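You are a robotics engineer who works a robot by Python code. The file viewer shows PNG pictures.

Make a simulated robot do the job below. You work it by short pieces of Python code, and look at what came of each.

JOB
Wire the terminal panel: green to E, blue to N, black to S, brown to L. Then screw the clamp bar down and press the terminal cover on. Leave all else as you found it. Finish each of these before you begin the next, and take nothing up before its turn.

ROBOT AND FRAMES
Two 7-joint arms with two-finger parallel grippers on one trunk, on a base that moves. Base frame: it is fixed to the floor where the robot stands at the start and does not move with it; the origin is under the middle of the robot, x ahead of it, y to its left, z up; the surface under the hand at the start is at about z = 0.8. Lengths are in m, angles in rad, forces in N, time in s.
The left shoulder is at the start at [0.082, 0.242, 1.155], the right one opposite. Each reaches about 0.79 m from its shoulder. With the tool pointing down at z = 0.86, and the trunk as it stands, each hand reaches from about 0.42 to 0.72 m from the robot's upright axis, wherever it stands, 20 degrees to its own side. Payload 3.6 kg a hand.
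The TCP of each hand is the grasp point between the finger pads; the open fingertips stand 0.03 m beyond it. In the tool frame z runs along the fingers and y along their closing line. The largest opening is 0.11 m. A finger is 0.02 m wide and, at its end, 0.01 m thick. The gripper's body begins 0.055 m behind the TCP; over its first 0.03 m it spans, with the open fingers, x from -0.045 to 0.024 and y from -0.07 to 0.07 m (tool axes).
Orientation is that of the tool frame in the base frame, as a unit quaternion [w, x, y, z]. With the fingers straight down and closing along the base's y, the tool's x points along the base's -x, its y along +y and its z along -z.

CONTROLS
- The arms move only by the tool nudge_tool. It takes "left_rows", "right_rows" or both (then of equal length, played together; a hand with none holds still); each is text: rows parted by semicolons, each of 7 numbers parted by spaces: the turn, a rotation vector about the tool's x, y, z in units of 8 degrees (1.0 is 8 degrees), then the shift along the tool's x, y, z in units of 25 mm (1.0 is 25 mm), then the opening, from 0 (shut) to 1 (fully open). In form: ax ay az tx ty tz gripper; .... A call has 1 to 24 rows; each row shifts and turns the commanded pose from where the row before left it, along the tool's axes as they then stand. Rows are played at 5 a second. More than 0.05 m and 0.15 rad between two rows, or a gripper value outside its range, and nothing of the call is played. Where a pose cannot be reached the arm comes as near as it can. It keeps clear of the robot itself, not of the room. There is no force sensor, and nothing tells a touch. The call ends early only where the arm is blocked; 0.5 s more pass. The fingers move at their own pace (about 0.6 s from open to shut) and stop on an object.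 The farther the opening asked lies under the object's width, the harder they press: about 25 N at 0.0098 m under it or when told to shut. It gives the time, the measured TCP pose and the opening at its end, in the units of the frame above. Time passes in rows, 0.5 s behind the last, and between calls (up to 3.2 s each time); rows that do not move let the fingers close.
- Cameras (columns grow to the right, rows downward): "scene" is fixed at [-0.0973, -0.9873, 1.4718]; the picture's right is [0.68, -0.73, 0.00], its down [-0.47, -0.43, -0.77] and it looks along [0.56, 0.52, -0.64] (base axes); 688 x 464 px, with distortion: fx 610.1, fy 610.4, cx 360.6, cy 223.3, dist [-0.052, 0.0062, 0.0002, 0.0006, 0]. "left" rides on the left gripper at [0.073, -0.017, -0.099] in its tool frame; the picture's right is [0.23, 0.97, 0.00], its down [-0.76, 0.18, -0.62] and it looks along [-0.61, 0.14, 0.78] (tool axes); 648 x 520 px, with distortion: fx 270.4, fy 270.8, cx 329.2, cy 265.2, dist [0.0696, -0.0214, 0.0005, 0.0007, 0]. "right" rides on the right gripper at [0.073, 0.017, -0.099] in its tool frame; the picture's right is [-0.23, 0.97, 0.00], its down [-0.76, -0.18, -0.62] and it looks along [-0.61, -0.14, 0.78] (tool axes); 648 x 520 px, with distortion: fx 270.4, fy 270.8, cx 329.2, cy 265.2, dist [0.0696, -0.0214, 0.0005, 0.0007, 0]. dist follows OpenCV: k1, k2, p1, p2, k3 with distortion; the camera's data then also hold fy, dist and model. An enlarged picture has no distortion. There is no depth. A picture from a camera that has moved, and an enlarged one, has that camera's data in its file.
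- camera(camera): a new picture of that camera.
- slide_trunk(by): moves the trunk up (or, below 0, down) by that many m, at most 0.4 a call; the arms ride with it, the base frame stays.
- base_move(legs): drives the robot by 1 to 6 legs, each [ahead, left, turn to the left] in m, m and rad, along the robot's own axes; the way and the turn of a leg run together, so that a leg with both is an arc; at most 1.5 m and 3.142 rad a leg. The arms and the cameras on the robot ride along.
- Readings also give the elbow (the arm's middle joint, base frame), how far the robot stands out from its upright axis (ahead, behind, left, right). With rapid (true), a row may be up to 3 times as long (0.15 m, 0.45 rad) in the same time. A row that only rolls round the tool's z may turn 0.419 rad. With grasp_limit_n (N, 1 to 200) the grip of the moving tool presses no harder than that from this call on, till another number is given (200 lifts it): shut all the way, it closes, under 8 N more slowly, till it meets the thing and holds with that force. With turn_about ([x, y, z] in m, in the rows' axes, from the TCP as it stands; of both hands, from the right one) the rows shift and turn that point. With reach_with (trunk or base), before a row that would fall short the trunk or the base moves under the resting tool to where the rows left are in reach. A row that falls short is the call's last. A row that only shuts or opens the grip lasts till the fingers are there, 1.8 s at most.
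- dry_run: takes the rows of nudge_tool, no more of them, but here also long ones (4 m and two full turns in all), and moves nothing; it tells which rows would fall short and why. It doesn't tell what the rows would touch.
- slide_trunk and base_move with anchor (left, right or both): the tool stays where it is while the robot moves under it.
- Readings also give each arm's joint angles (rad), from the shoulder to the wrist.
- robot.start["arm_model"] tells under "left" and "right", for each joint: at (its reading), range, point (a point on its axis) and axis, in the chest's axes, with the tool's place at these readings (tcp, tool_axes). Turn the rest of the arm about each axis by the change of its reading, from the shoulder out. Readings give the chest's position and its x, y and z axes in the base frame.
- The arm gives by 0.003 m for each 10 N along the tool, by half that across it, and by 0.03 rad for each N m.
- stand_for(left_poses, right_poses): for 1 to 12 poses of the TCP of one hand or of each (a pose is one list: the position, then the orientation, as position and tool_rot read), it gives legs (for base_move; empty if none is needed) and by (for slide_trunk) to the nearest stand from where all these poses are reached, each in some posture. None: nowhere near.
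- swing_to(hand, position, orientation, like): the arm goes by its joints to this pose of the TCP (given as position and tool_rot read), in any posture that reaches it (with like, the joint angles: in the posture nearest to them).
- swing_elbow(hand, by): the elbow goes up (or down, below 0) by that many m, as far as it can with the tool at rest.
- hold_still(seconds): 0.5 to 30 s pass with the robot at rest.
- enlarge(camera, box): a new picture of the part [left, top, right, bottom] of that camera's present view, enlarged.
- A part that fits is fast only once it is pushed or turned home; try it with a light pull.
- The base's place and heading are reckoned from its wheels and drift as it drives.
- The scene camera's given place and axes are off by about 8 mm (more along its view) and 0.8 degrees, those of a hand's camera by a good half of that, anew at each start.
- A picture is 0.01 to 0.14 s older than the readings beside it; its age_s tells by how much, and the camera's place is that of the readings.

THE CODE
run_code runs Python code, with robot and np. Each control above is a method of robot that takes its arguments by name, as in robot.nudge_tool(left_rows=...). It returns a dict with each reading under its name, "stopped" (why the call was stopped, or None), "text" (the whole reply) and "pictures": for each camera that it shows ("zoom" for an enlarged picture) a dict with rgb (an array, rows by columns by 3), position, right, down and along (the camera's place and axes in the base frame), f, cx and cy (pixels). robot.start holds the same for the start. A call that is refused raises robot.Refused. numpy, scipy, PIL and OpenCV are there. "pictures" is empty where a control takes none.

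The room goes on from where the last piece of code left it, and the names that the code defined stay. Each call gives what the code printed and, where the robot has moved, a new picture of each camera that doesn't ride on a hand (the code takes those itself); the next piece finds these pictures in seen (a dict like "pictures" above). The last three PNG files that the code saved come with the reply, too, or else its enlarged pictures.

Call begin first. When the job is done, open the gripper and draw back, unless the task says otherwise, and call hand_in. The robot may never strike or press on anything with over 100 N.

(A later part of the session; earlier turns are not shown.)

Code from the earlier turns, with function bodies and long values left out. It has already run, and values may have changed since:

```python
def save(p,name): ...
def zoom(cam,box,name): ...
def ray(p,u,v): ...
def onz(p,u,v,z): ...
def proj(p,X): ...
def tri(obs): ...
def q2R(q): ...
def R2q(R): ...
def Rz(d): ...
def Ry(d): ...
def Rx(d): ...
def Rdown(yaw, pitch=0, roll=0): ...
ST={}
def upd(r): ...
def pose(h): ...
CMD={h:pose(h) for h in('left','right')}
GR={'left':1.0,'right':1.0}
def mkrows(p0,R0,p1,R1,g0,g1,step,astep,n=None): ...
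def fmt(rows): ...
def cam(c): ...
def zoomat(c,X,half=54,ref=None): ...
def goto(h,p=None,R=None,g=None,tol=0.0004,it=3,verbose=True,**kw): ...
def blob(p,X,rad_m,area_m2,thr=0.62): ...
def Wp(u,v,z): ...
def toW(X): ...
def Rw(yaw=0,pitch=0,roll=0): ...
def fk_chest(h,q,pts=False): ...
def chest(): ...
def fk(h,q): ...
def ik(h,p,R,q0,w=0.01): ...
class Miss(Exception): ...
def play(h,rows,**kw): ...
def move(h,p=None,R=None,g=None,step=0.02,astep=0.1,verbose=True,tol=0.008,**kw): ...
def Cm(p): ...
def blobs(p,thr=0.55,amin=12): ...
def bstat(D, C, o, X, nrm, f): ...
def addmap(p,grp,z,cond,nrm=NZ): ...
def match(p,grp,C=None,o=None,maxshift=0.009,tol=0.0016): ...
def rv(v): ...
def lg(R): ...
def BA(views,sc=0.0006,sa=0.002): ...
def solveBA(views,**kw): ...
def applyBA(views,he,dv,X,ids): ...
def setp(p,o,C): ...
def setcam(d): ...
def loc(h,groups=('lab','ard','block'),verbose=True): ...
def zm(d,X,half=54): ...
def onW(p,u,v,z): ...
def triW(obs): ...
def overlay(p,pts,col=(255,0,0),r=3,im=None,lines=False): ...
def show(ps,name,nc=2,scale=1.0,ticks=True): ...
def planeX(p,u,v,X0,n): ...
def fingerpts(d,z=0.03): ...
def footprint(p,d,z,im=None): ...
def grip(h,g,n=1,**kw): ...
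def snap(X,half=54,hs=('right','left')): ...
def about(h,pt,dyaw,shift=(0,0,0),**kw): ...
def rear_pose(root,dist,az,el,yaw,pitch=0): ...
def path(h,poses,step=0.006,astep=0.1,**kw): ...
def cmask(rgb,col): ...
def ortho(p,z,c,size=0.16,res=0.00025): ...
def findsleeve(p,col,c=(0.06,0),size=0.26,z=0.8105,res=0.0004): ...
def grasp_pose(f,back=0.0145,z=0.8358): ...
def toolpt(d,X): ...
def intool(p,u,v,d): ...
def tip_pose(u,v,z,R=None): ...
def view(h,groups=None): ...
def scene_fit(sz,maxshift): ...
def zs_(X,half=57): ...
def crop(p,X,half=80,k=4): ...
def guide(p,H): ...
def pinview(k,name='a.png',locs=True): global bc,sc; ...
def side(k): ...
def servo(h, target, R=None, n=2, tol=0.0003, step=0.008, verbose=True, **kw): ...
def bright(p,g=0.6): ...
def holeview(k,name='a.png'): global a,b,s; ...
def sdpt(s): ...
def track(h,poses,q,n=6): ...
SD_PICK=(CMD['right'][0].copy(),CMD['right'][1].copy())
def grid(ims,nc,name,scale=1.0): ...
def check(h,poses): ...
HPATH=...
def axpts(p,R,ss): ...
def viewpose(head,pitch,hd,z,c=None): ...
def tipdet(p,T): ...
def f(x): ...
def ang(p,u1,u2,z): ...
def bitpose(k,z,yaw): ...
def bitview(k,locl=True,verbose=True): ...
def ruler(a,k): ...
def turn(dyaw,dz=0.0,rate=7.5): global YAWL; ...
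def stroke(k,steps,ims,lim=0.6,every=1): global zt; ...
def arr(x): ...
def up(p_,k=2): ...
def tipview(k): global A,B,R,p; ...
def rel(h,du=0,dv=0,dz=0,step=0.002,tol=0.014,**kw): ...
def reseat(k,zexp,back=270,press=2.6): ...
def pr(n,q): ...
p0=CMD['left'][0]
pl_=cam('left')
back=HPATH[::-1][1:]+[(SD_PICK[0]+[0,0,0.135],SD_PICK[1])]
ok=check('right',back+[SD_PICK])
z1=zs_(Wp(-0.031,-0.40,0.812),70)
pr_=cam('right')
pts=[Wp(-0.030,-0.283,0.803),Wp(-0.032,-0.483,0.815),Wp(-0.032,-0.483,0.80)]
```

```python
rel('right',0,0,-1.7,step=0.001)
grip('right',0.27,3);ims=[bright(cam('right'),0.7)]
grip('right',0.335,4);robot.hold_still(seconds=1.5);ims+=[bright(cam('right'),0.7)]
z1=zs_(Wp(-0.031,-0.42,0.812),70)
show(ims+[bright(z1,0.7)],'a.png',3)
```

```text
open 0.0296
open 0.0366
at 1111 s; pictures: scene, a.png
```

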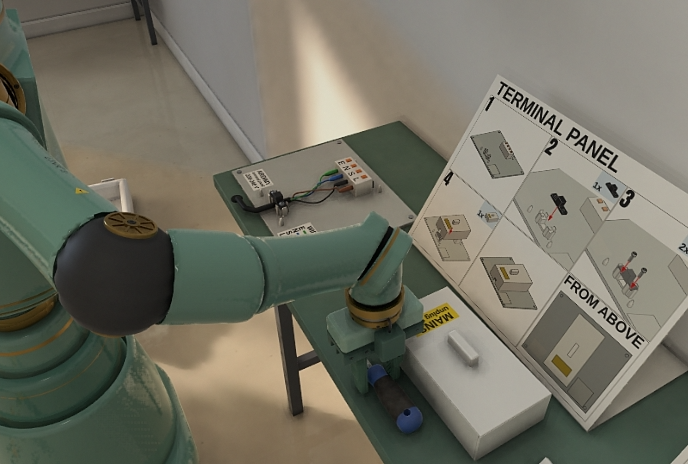

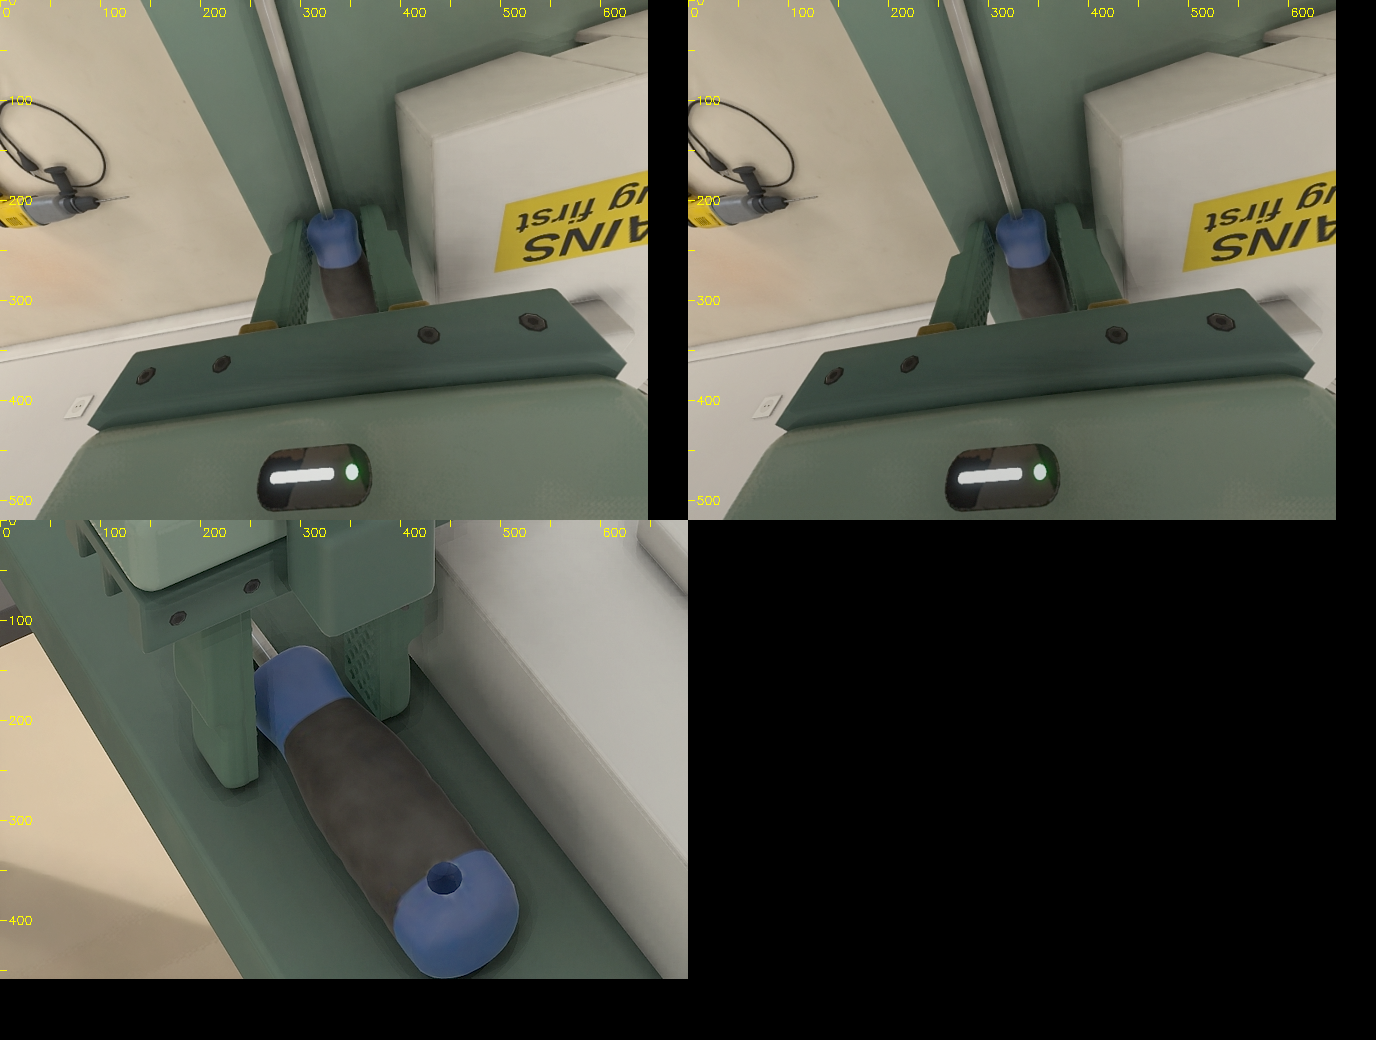

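```python
rel('right',0,0,25,step=0.005)
move('right',SD_PICK[0]+[0,0,0.135],SD_PICK[1],step=0.02)
pr_=cam('right')
z1=robot.enlarge(camera='scene',box=[400,70,688,440])['pictures']['zoom']
z2=robot.enlarge(camera='scene',box=[510,270,650,430])['pictures']['zoom']
z3=robot.enlarge(camera='scene',box=[410,160,560,330])['pictures']['zoom']
show([bright(pr_,0.7),bright(z1,0.8),bright(z2,0.8),bright(z3,0.8)],'a.png',2)
```

```text
right W [-0.0339 -0.4056  0.9698] err mm [-3.6 -0.1  1.6] rot [-0.03 -0.04 -0.19] open 0.0366 t 1114.0
at 1114 s; pictures: scene, a.png
```

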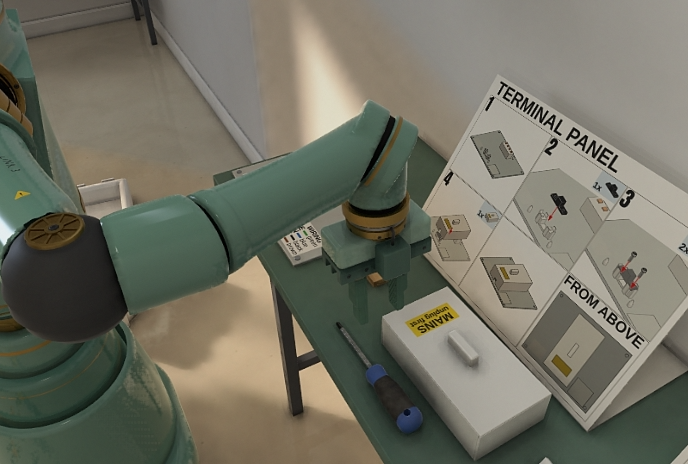

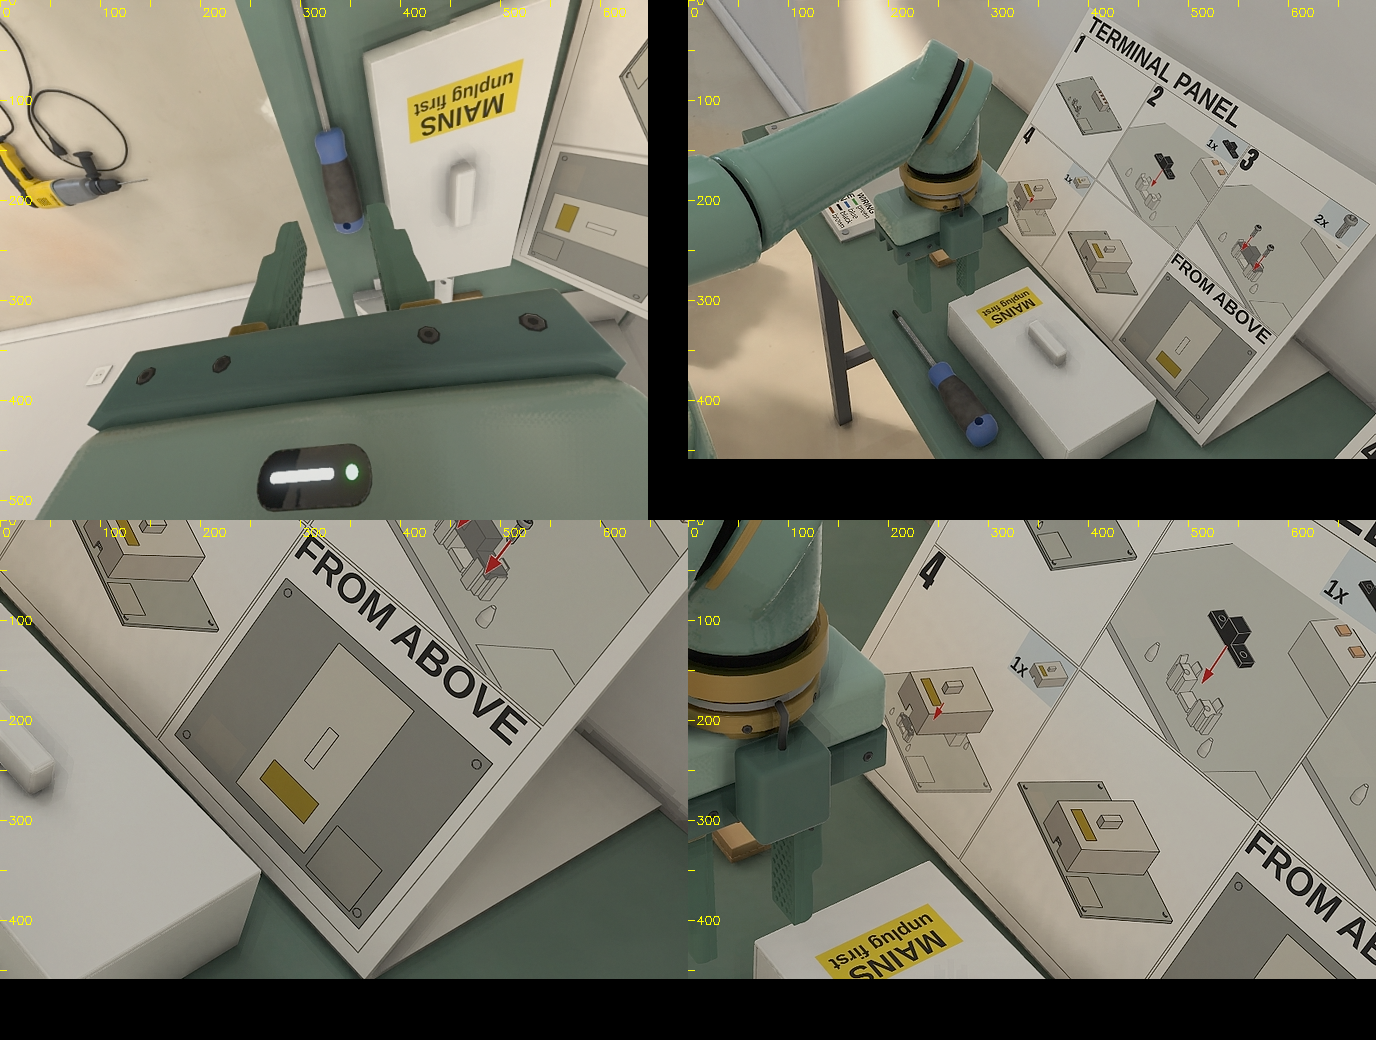

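```python
GR['left']=1.0
move('left',Wp(0.10,0.06,1.02),Rw(-10),step=0.02,tol=0.014)
d1=loc('left');pl_=cam('left')
PEG0={'FL':(-0.0177,0.0453),'FR':(-0.018,-0.049),'BL':(0.17,0.045),'BR':(0.17,-0.049)}
Z1={k:zm(d1,Wp(u,v,0.815),54) for k,(u,v) in PEG0.items()}
show([overlay(z,[Wp(*PEG0[k],0.82)],r=2,im=bright(z,0.7)) for k,z in Z1.items()]+[bright(pl_,0.7)],'a.png',2)
```

```text
left W [0.1001 0.0567 1.0236] err mm [ 0.1 -3.3  3.6] rot [-0.13  0.22 -0.43] open 0.1099 t 1116.8
loc left 16 tool W [0.0996 0.0563 1.0234] dev mm [-0.36 -3.72  3.35] deg [-0.01  0.18 -0.5 ]
at 1117 s; pictures: scene, a.png
```

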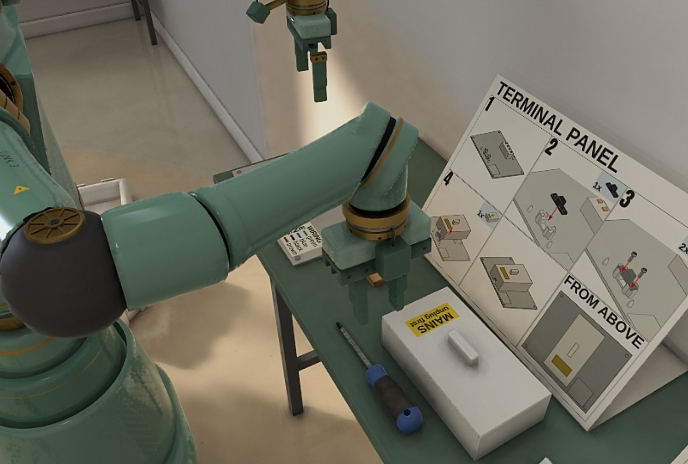

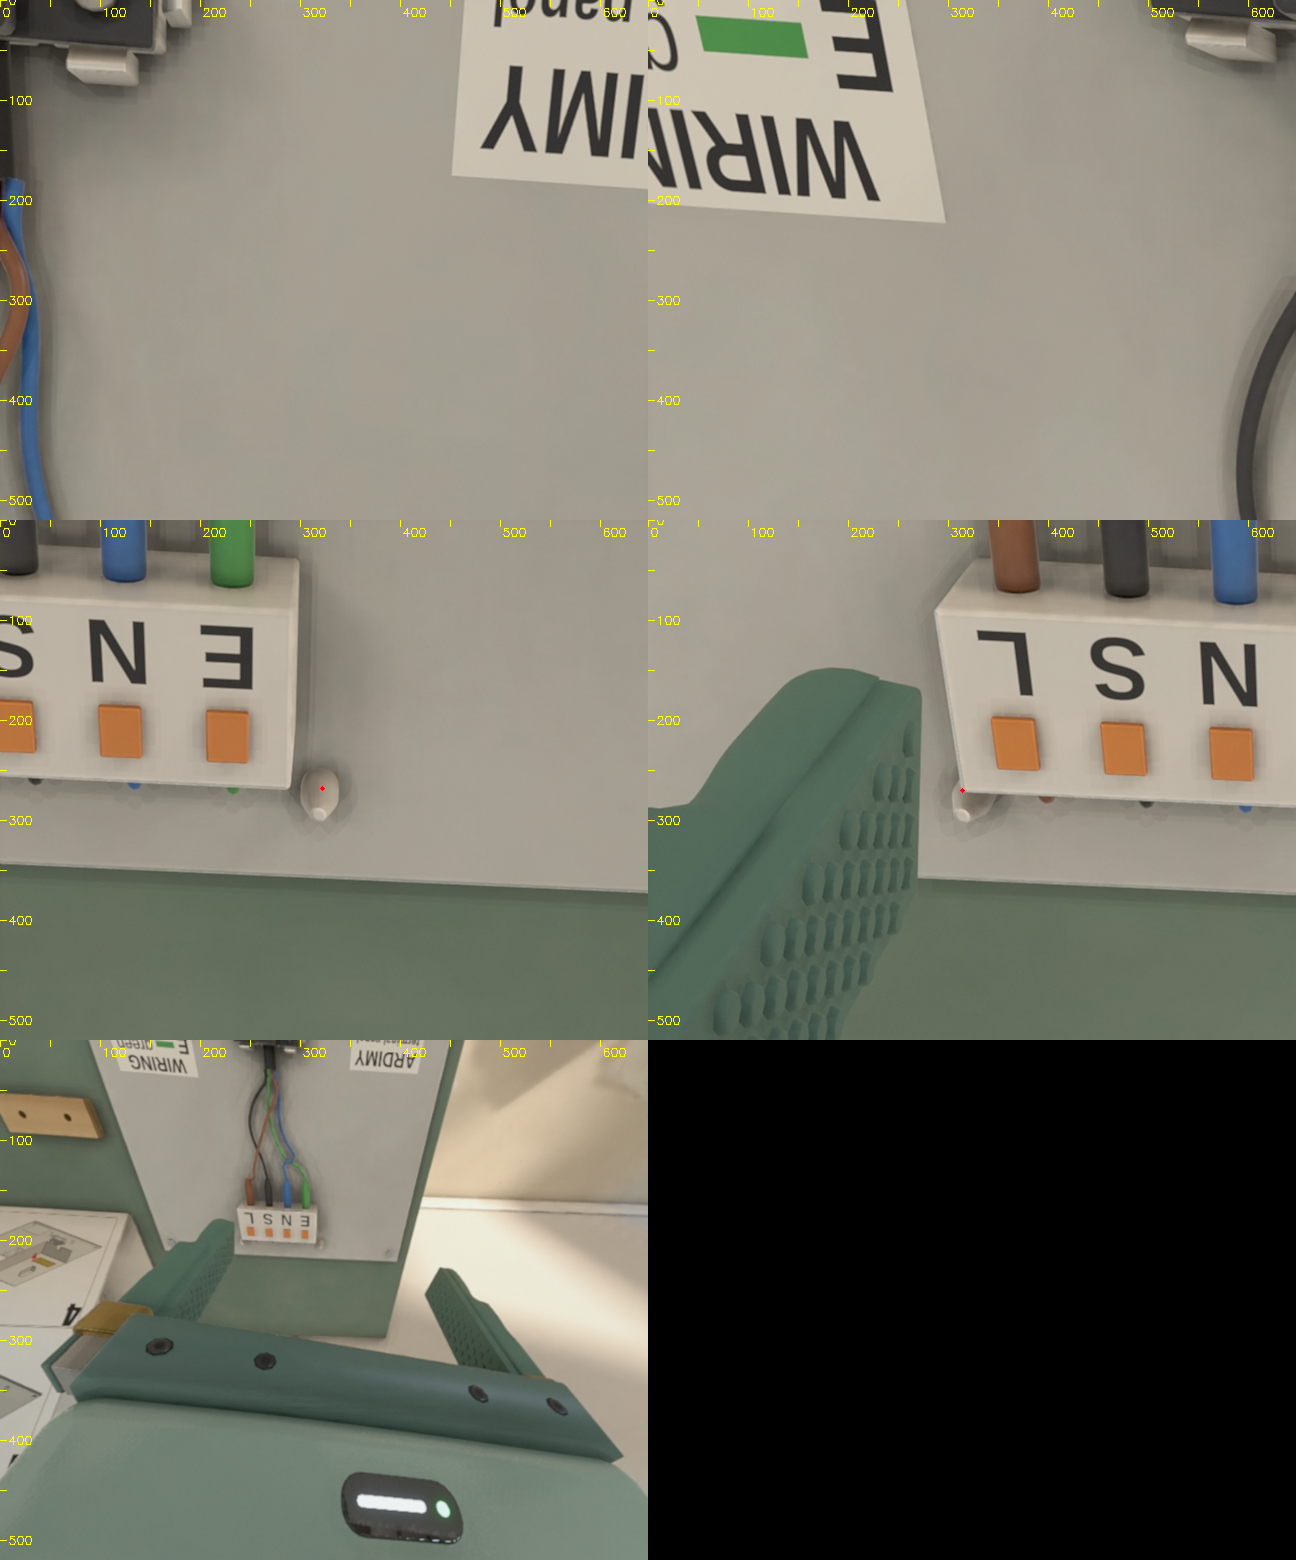

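```python
print([onW(Z1[k],*q,0.82) for k,q in [('BL',(320,294)),('BR',(315,295))]])
PEG0['BL']=(0.176,0.045);PEG0['BR']=(0.176,-0.049)
move('left',Wp(0.03,0.02,1.08),Rw(-10),step=0.02,tol=0.014)
d2=loc('left')
Z2={k:crop(zm(d2,Wp(u,v,0.815),54),Wp(u,v,0.815),50,4) for k,(u,v) in PEG0.items()}
move('left',Wp(0.07,0.12,1.03),Rw(-75),step=0.02,tol=0.014)
d3=loc('left')
Z3={k:crop(zm(d3,Wp(u,v,0.815),54),Wp(u,v,0.815),50,4) for k,(u,v) in PEG0.items()}
show([overlay(z,[Wp(*PEG0[k],0.82)],r=1,im=bright(z,0.7)) for Z in (Z2,Z3) for k,z in Z.items()],'a.png',4)
```

```text
[array([0.1758, 0.0448, 0.82  ]), array([ 0.1753, -0.0495,  0.82  ])]
left W [0.0326 0.0177 1.0851] err mm [ 2.6 -2.3  5.1] rot [-0.01  0.11 -0.43] open 0.1099 t 1118.4
loc left 36 tool W [0.0318 0.017  1.0838] dev mm [ 1.76 -2.95  3.76] deg [-0.08  0.   -0.47]
left W [0.0729 0.1156 1.0335] err mm [ 2.9 -4.4  3.5] rot [-0.3   0.16 -0.46] open 0.1099 t 1121.2
loc left 25 tool W [0.0718 0.115  1.0337] dev mm [ 1.85 -4.97  3.69] deg [-0.25  0.12 -0.41]
at 1121 s; pictures: scene, a.png
```

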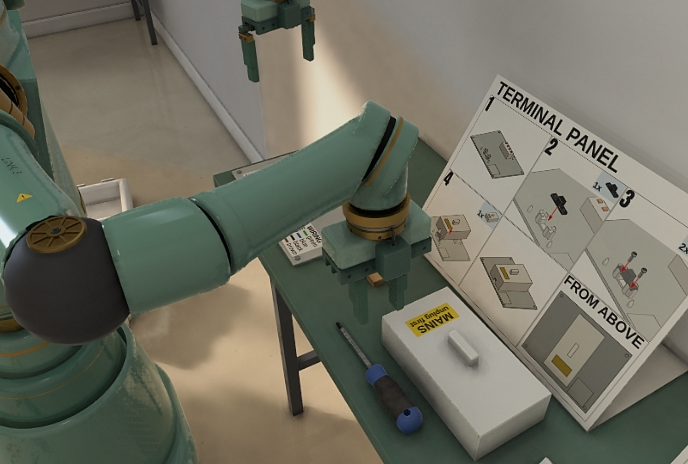

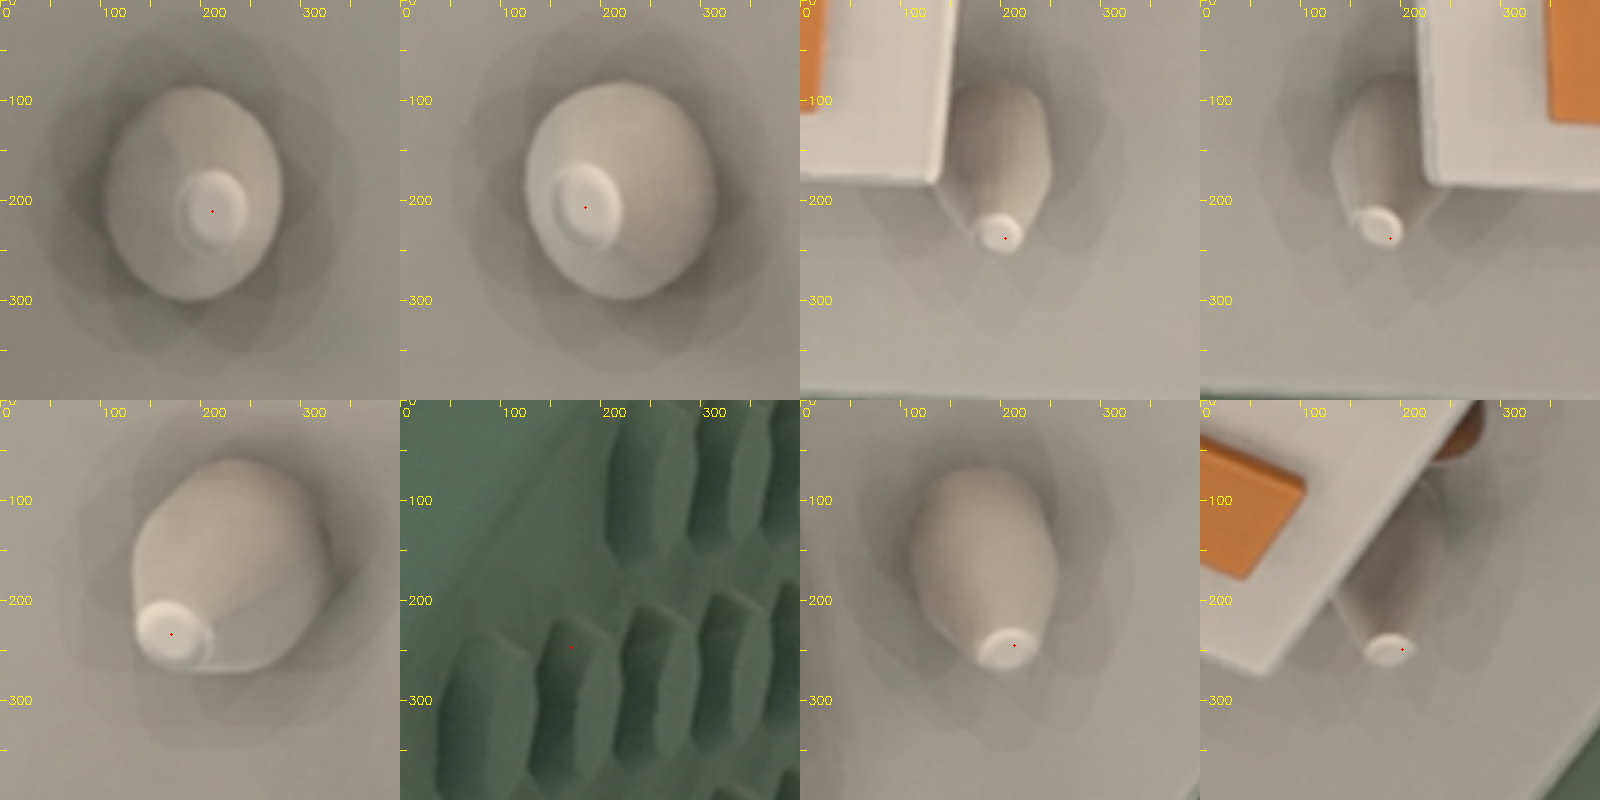

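```python
PEG={'FL':triW([(Z2['FL'],213,211),(Z3['FL'],169,233)])[0],'FR':onW(Z2['FR'],186,206,0.82),
 'BL':triW([(Z2['BL'],201,234),(Z3['BL'],207,248),(Z1['BL'],320,294)])[0],'BR':triW([(Z2['BR'],180,227),(Z3['BR'],190,250),(Z1['BR'],315,295)])[0]}
print(PEG)
move('left',Wp(0.03,0.20,1.08),Rw(-75),step=0.02,tol=0.014)
GR['right']=0.6
move('right',Wp(0.03,-0.40,1.02),Rw(-90),step=0.02)
dr=loc('right');
zc=zm(dr,Wp(0.063,-0.45,0.855),200);zh=zm(dr,Wp(0.063,-0.45,0.865),60)
zs1=zs_(Wp(0.063,-0.45,0.84),120);zs2=zs_(Wp(0.063,-0.45,0.865),40)
show([bright(zc,0.9),bright(zh,0.9),bright(zs1,0.9),bright(zs2,0.9)],'a.png',2)
```

```text
{'FL': array([-0.0177,  0.0454,  0.8201]), 'FR': array([-0.018, -0.049,  0.82 ]), 'BL': array([0.1757, 0.0447, 0.8201]), 'BR': array([ 0.1754, -0.0496,  0.8197])}
left W [0.0303 0.199  1.0834] err mm [ 0.3 -1.   3.4] rot [-0.36  0.06 -0.21] open 0.1099 t 1122.9
right W [ 0.0284 -0.3993  1.023 ] err mm [-1.6  0.7  3. ] rot [ 0.23  0.12 -0.28] open 0.0655 t 1124.2
loc right 0 tool W [ 0.03 -0.4   1.02] dev mm [0. 0. 0.] deg [0. 0. 0.]
at 1124 s; pictures: scene, a.png
```

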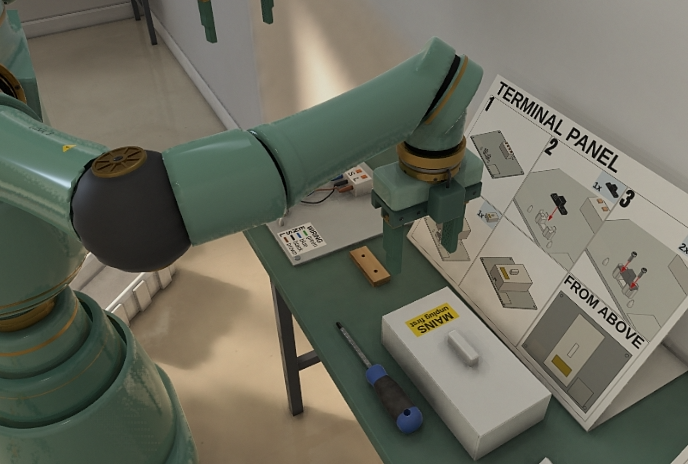

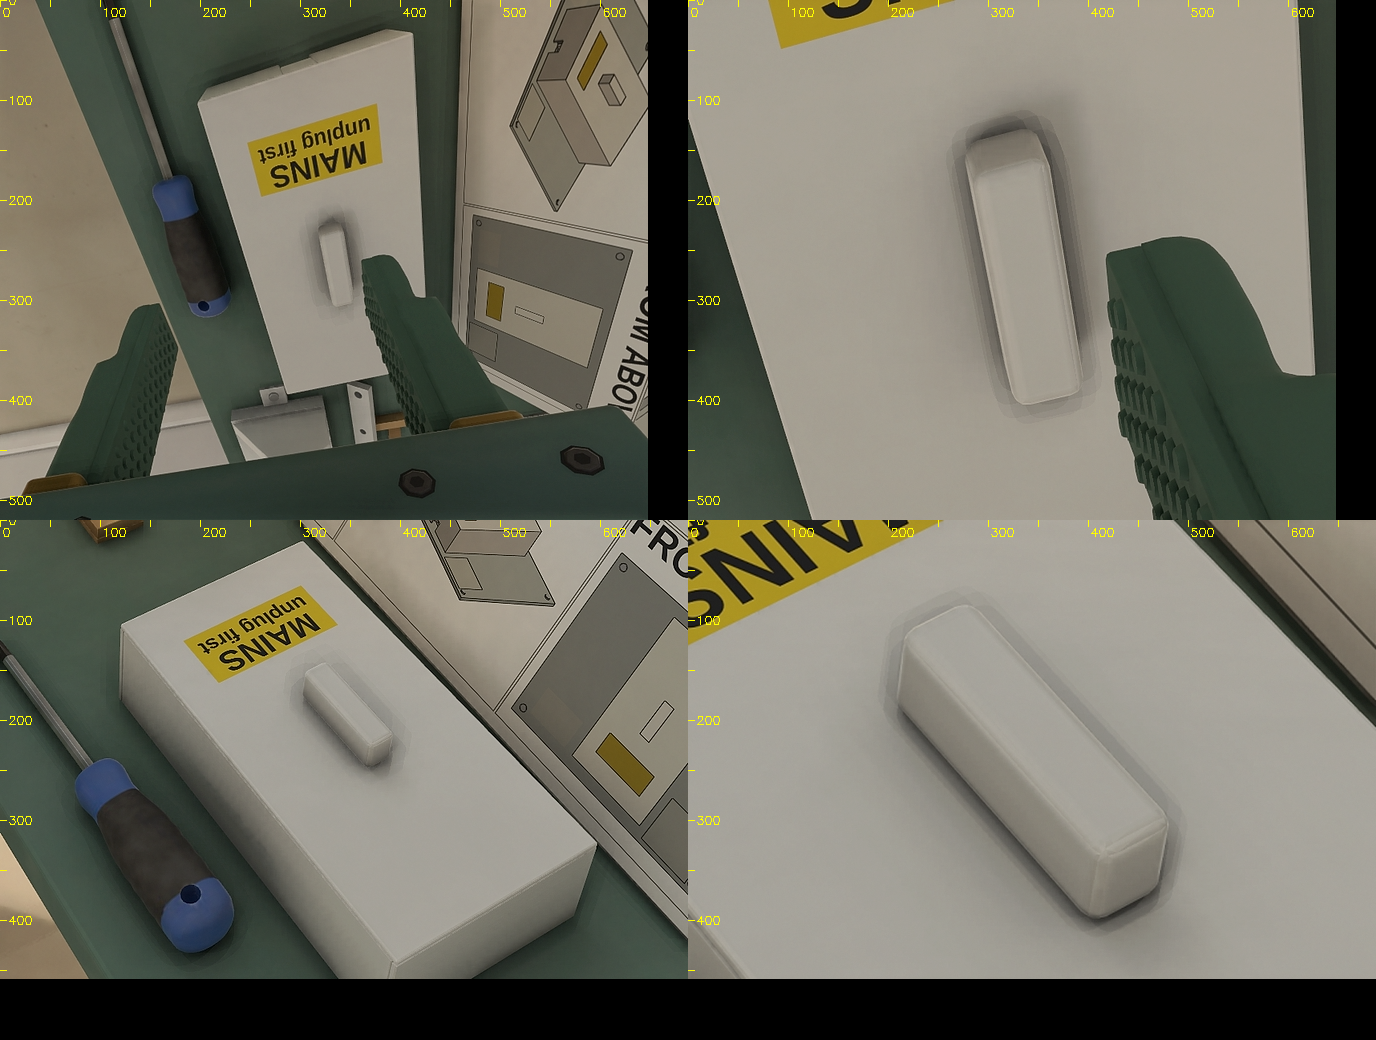

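```python
print('corners')
for qa,qb in [((198,103),(122,105)),((413,33),(303,22)),((287,393),(394,443))]:
    print(triW([(zc,*qa),(zs1,*qb)]),onW(zs1,*qb,0.8545),onW(zc,*qa,0.8545))
print(onW(zs1,597,324,0.8545))
print('bottom',onW(zs1,121,180,0.8),onW(zs1,575,396,0.8))
print('handle')
for qa,qb in [((287,172),(217,110)),((358,157),(280,85)),((393,393),(480,300)),((325,405),(412,333))]:
    print(triW([(zh,*qa),(zs2,*qb)]))
print([onW(zs2,*q,0.8545) for q in [(212,190),(408,399),(470,362)]])
print('label')
for qa,qb in [((247,143),(184,121)),((377,104),(302,66)),((382,162),(337,103)),((261,196),(219,163))]:
    print(triW([(zc,*qa),(zs1,*qb)]))
```

```text
corners
(array([ 0.0063, -0.3508,  0.8559]), array([1.89, 1.89])) [ 0.0054 -0.3486  0.8545] [ 0.0077 -0.352   0.8545]
(array([ 0.1138, -0.3473,  0.8564]), array([1.64, 1.64])) [ 0.1133 -0.3455  0.8545] [ 0.1159 -0.3481  0.8545]
(array([ 0.0126, -0.5566,  0.8548]), array([2.66, 2.66])) [ 0.0101 -0.5556  0.8545] [ 0.0149 -0.5585  0.8545]
[ 0.1194 -0.5529  0.8545]
bottom [ 0.005 -0.35   0.8  ] [ 0.12   -0.5533  0.8   ]
handle
(array([ 0.0569, -0.4276,  0.8733]), array([1.56, 1.56]))
(array([ 0.0689, -0.4278,  0.8727]), array([2.01, 2.01]))
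(array([ 0.07  , -0.4756,  0.8739]), array([2.05, 2.05]))
(array([ 0.0573, -0.4755,  0.8738]), array([1.59, 1.59]))
[array([ 0.0561, -0.4275,  0.8545]), array([ 0.0588, -0.4735,  0.8545]), array([ 0.0708, -0.4726,  0.8545])]
label
(array([ 0.0263, -0.3746,  0.8573]), array([1.82, 1.82]))
(array([ 0.0953, -0.3726,  0.8576]), array([1.55, 1.55]))
(array([ 0.0958, -0.401 ,  0.8584]), array([1.67, 1.67]))
(array([ 0.0274, -0.4036,  0.8568]), array([1.85, 1.85]))
at 1124 s; pictures: none, as the robot has not moved
```

```python
CP=(Wp(0.0645,-0.4535,0.8875),Rw(-88.5))
CT=np.mean([PEG[k] for k in PEG],0);print(CT)
CPATH=[(Wp(0.055,-0.4535,0.99),Rw(-88.5)),(Wp(0.03,-0.27,1.0),Rw(-80)),(Wp(0.04,-0.12,1.0),Rw(-35)),(Wp(CT[0],CT[1],0.99),Rw(0))]
ok=check('right',[CP]+CPATH+[(Wp(CT[0],CT[1],0.875),Rw(0))])
GR['right']=0.4
move('right',CP[0]+[0,0,0.035],CP[1],step=0.015)
dr=loc('right');p,R=dr['tool']
z=zm(dr,p+R@[0,0,0.04],130)
pts=[p+R@[x,y,0.05] for x in (-0.025,0.025) for y in (-0.007,0.007)]
show([overlay(z,pts,r=2,im=bright(z,0.9)),bright(zs_(Wp(0.063,-0.45,0.885),60),0.9)],'a.png',2)
```

```text
[ 0.0788 -0.0021  0.82  ]
12 every row is in reach
right W [ 0.0606 -0.451   0.9243] err mm [-3.9  2.5  1.8] rot [ 0.13  0.19 -0.16] open 0.0438 t 1126.2
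loc right 0 tool W [ 0.0606 -0.451   0.9243] dev mm [-3.86  2.47  1.8 ] deg [ 0.13  0.19 -0.16]
at 1126 s; pictures: scene, a.png
```

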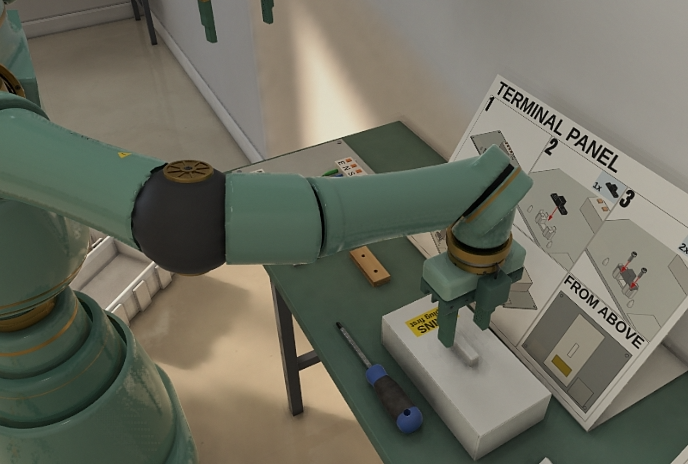

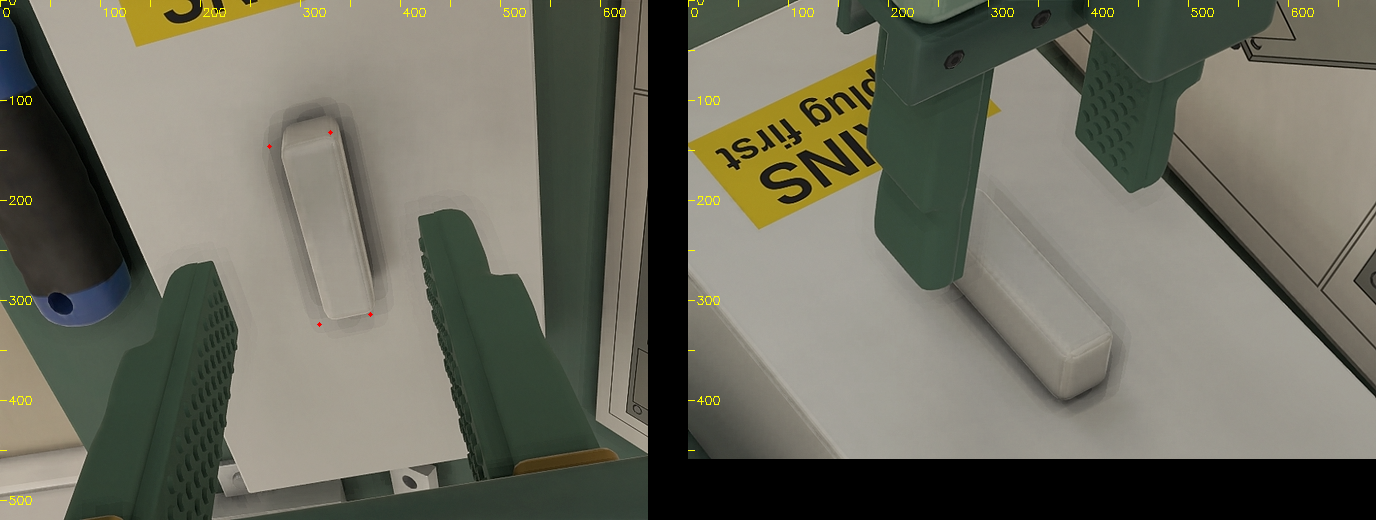

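```python
CP=(Wp(0.0663,-0.4535,0.8865),Rw(-88.5))
move('right',CP[0],CP[1],step=0.005)
dr=loc('right');p,R=dr['tool']
z=zm(dr,p+R@[0,0,0.02],130)
pts=[p+R@[x,y,0.015] for x in (-0.025,0.025) for y in (-0.007,0.007)]
show([overlay(z,pts,r=2,im=bright(z,0.9)),bright(zs_(Wp(0.063,-0.45,0.865),45),0.9)],'a.png',2)
```

```text
right W [ 0.0641 -0.4527  0.8874] err mm [-2.2  0.8  0.9] rot [ 0.    0.   -0.32] open 0.0438 t 1128.1
loc right 0 tool W [ 0.0663 -0.4535  0.8865] dev mm [0. 0. 0.] deg [0. 0. 0.]
at 1128 s; pictures: scene, a.png
```

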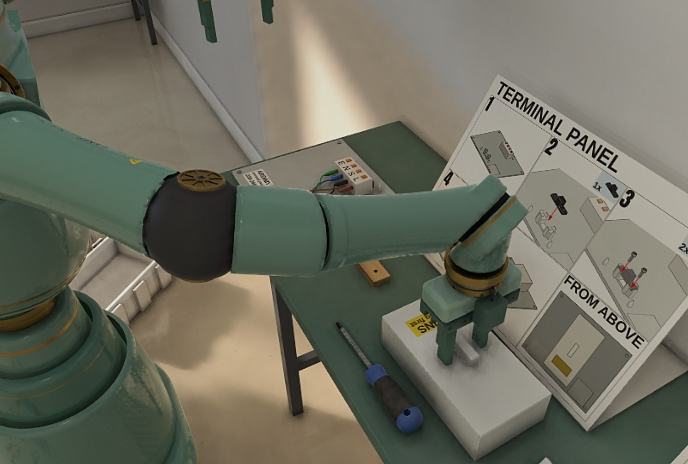

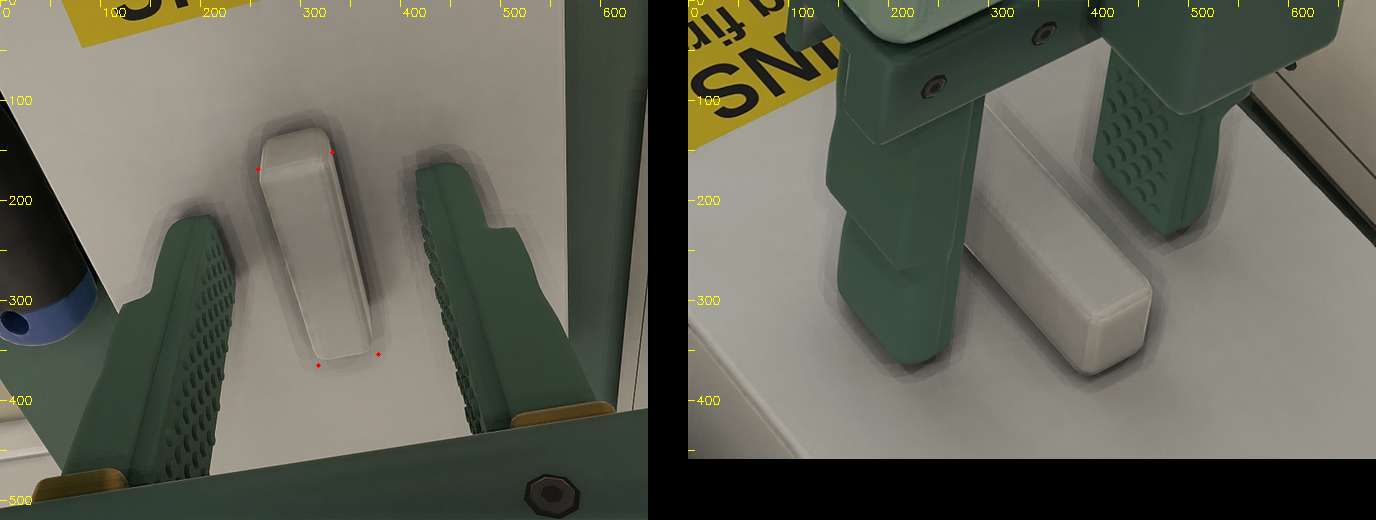

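```python
grip('right',0.2,2);grip('right',0.0,2)
c0=cam('right')
rel('right',0,0,20,step=0.004)
c1=cam('right');print(ST['right_opening'])
show([bright(c0,0.9),bright(c1,0.9),bright(zs_(Wp(0.063,-0.45,0.845),120),0.9)],'a.png',2)
```

```text
open 0.0216
open 0.0136
0.0136
at 1131 s; pictures: scene, a.png
```

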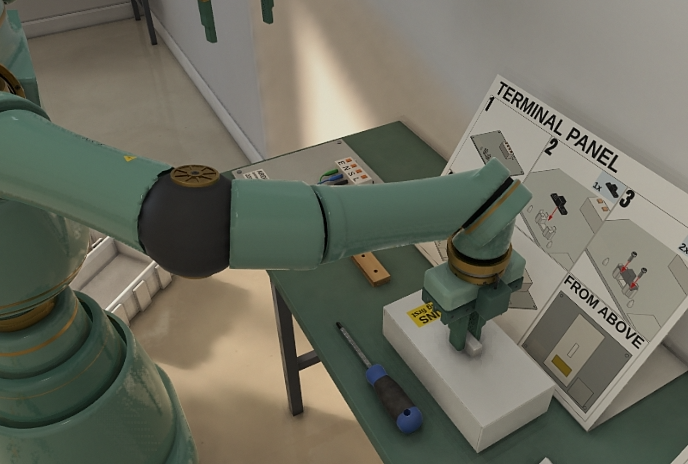

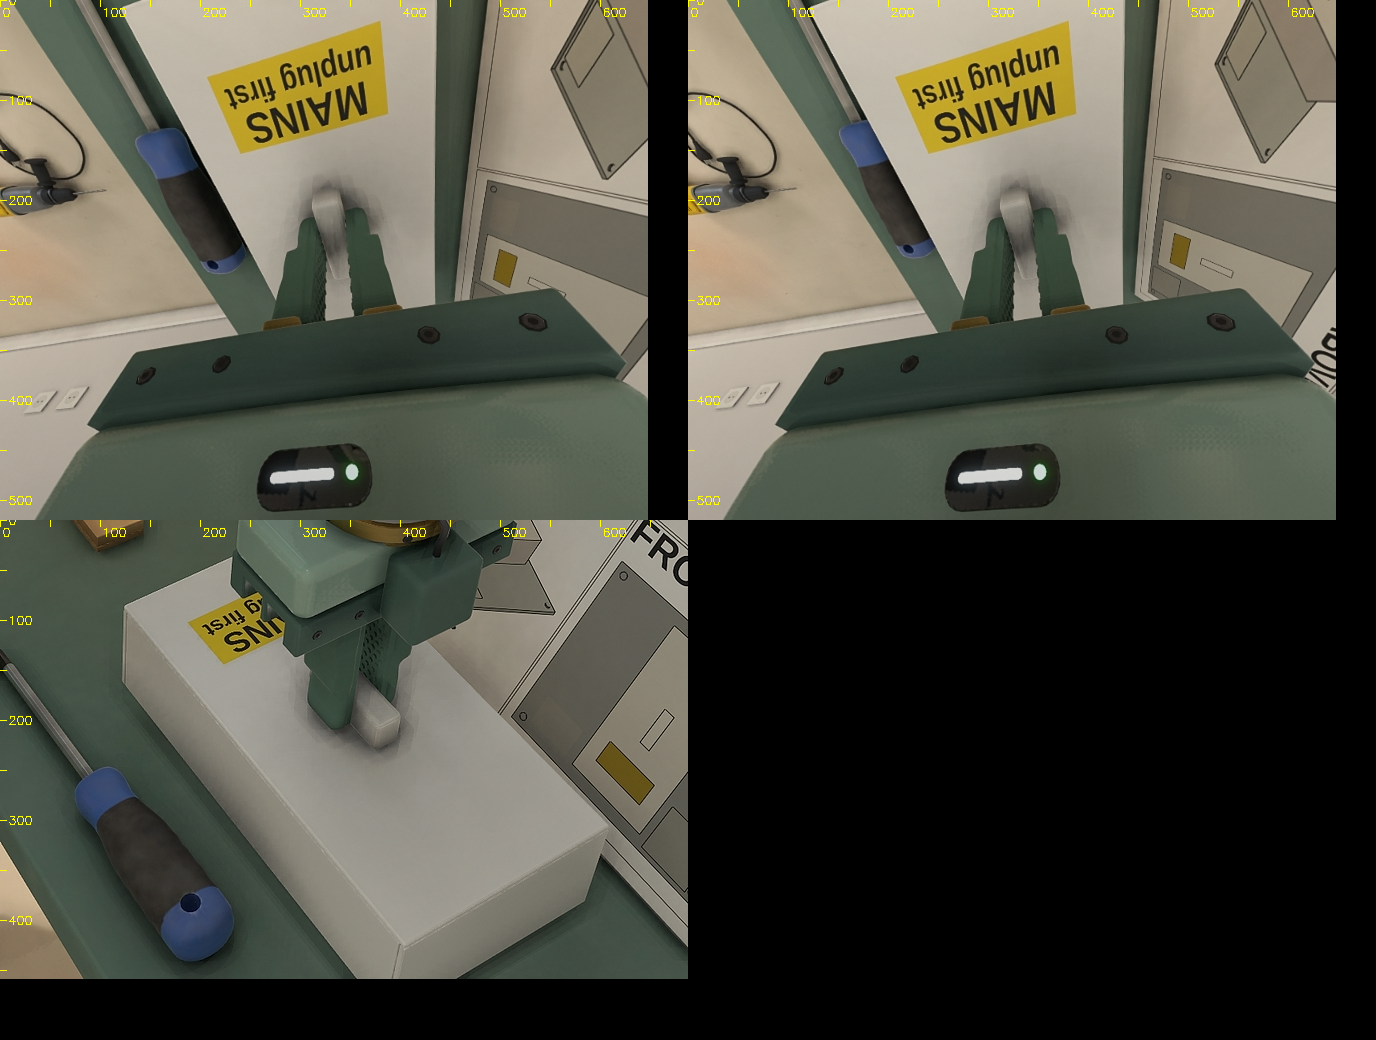

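```python
path('right',CPATH[:1],step=0.012)
path('right',CPATH[1:],step=0.012,astep=0.07)
print(toW(pose('right')[0]),ST['right_opening'],ST['right_elbow'])
c1=cam('right');pl_=cam('left')
show([bright(c1,0.9),bright(pl_,0.9)],'a.png',2)
```

```text
[ 0.0781 -0.0013  0.99  ] 0.0136 [0.2714, -0.5015, 1.188]
at 1142 s; pictures: scene, a.png
```

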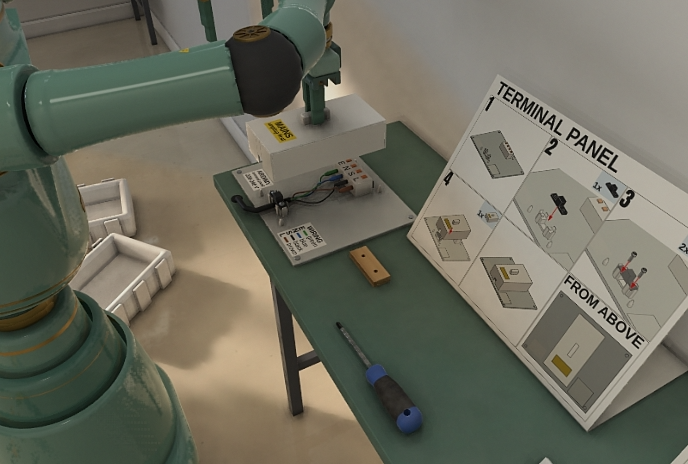

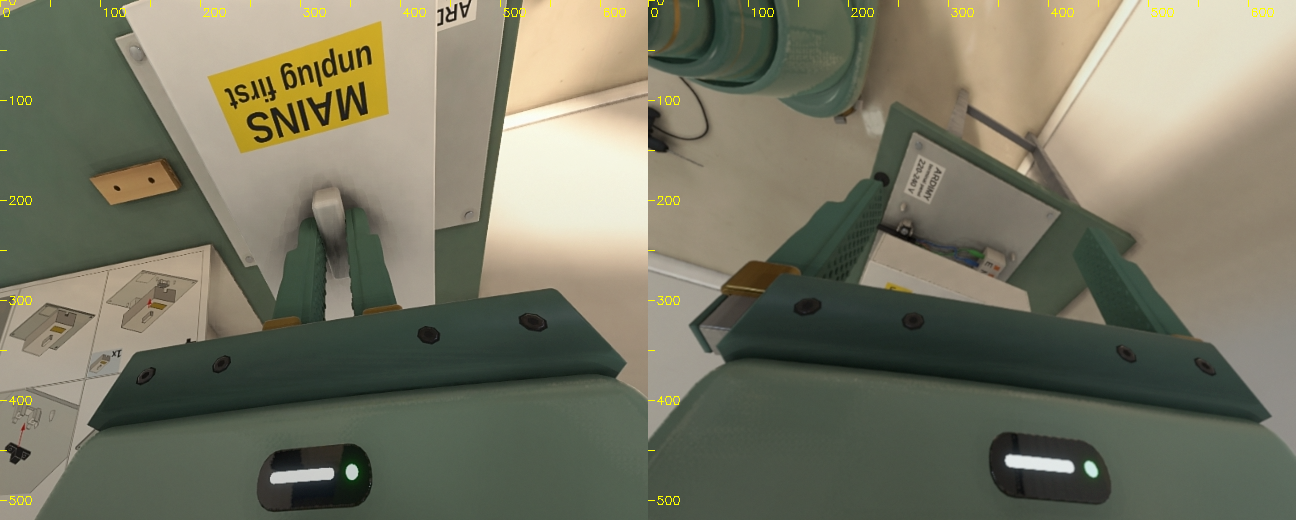

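```python
VL=(Wp(-0.01,0.185,0.90),Rw(-62,25))
if check('left',[(Wp(-0.01,0.21,1.0),Rw(-65,12)),VL]):
    path('left',[(Wp(-0.01,0.21,1.0),Rw(-65,12)),VL],step=0.015)
move('right',Wp(CT[0]+0.001,CT[1]-0.001,0.935),Rw(0),step=0.008)
dl=loc('left');dr=loc('right')
pl_=cam('left')
show([bright(pl_,0.9),bright(zm(dl,Wp(0.06,0.04,0.84),150),0.9),bright(zs_(Wp(0.07,-0.02,0.845),90),0.9)],'a.png',2)
```

```text
3 every row is in reach
right W [ 0.0769 -0.0022  0.9368] err mm [-2.9  0.9  1.8] rot [ 0.11  0.02 -0.58] open 0.0136 t 1146.8
loc left 13 tool W [-0.0081  0.1806  0.9049] dev mm [ 1.88 -4.38  4.88] deg [-0.03  0.01 -0.41]
loc right 5 tool W [ 0.0777 -0.0018  0.936 ] dev mm [-2.12  1.27  1.02] deg [ 0.12  0.18 -0.47]
at 1147 s; pictures: scene, a.png
```

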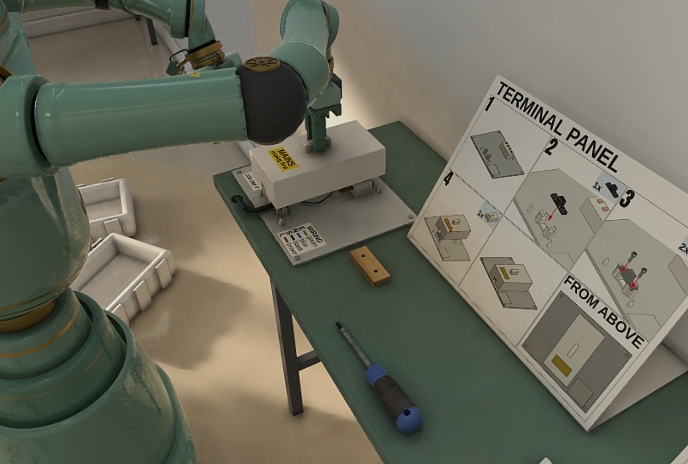

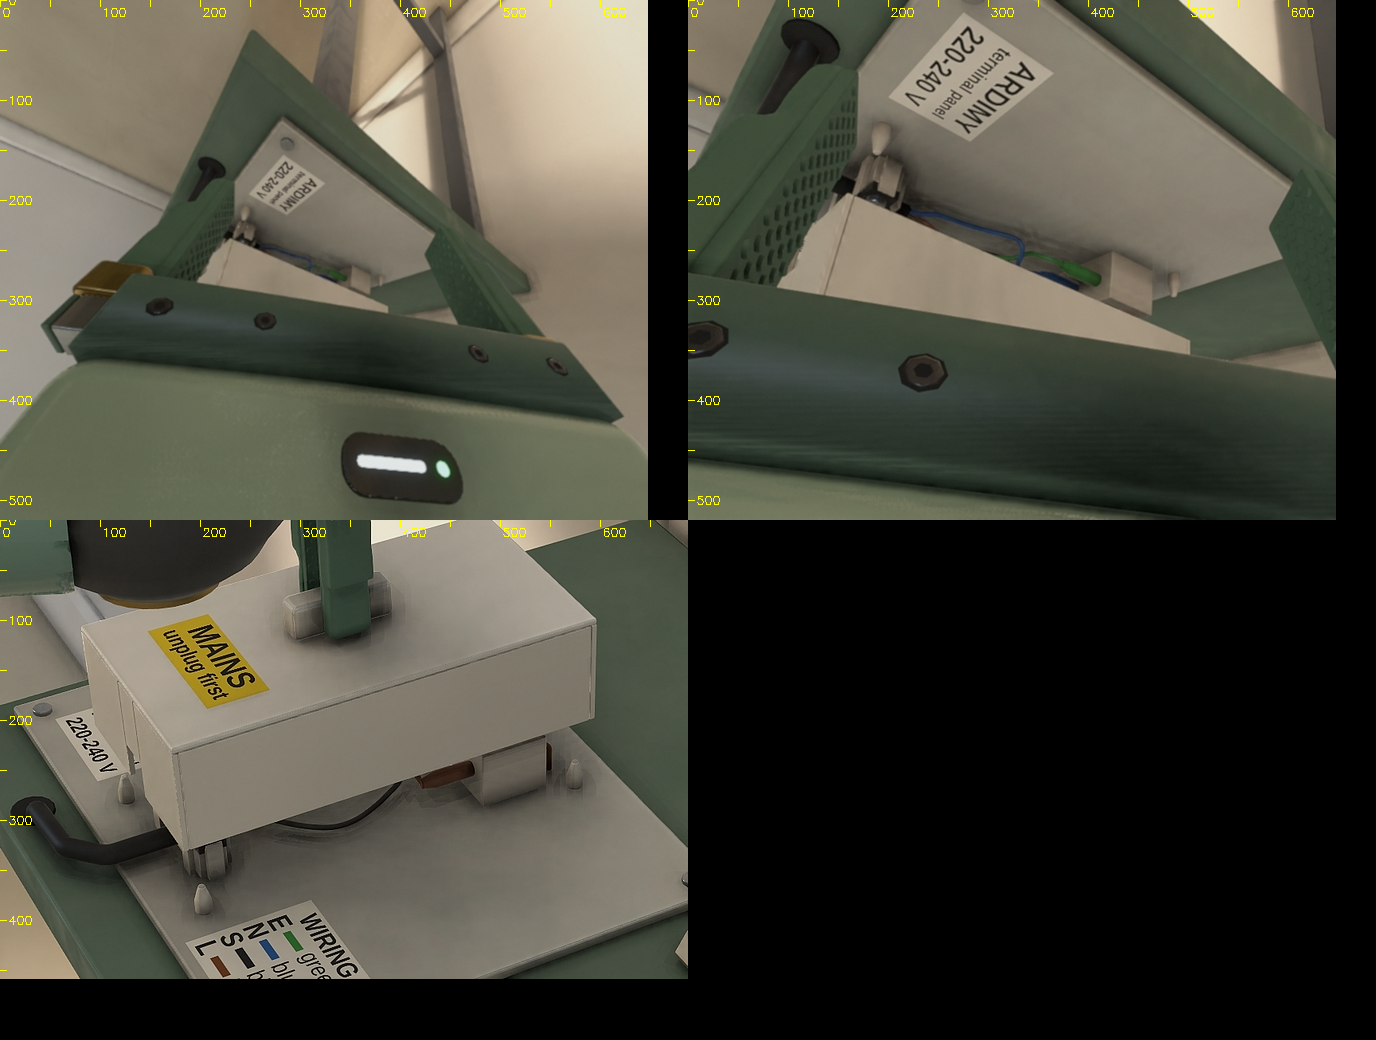

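```python
VL=(Wp(-0.01,0.185,0.905),Rw(-62,35))
move('left',*VL,step=0.01,tol=0.014)
def covpts(c,L=0.207,Wd=0.108,H=0.0545,yaw=0):
    o={}
    for k,(a,b) in {'FL':(-1,1),'FR':(-1,-1),'BL':(1,1),'BR':(1,-1)}.items():
        q=Rz(np.radians(yaw))@[a*L/2,b*Wd/2,0]
        o[k]=Wp(c[0]+q[0],c[1]+q[1],c[2]);o[k+'t']=Wp(c[0]+q[0],c[1]+q[1],c[2]+H)
    return o
def cornviews(zb,hs=32,hl=54):
    dl=loc('left');o=covpts((CT[0],CT[1],zb));Z={}
    for k in ('FR','BR'): Z[k]=zs_((o[k]+Wp(*PEG[k]))/2,hs)
    for k in ('FL','BL'): Z[k]=zm(dl,(o[k]+Wp(*PEG[k]))/2,hl)
    show([overlay(Z[k],[o[k],Wp(*PEG[k])],r=1,im=bright(Z[k],0.9)) for k in Z],'a.png',2)
    return Z
Z=cornviews(0.8485)
```

```text
left W [-0.0074  0.1821  0.9095] err mm [ 2.6 -2.9  4.5] rot [ 0.17 -0.38 -0.62] open 0.1099 t 1147.6
loc left 13 tool W [-0.0076  0.1808  0.9096] dev mm [ 2.45 -4.18  4.56] deg [ 0.14 -0.38 -0.49]
at 1148 s; pictures: scene, a.png
```

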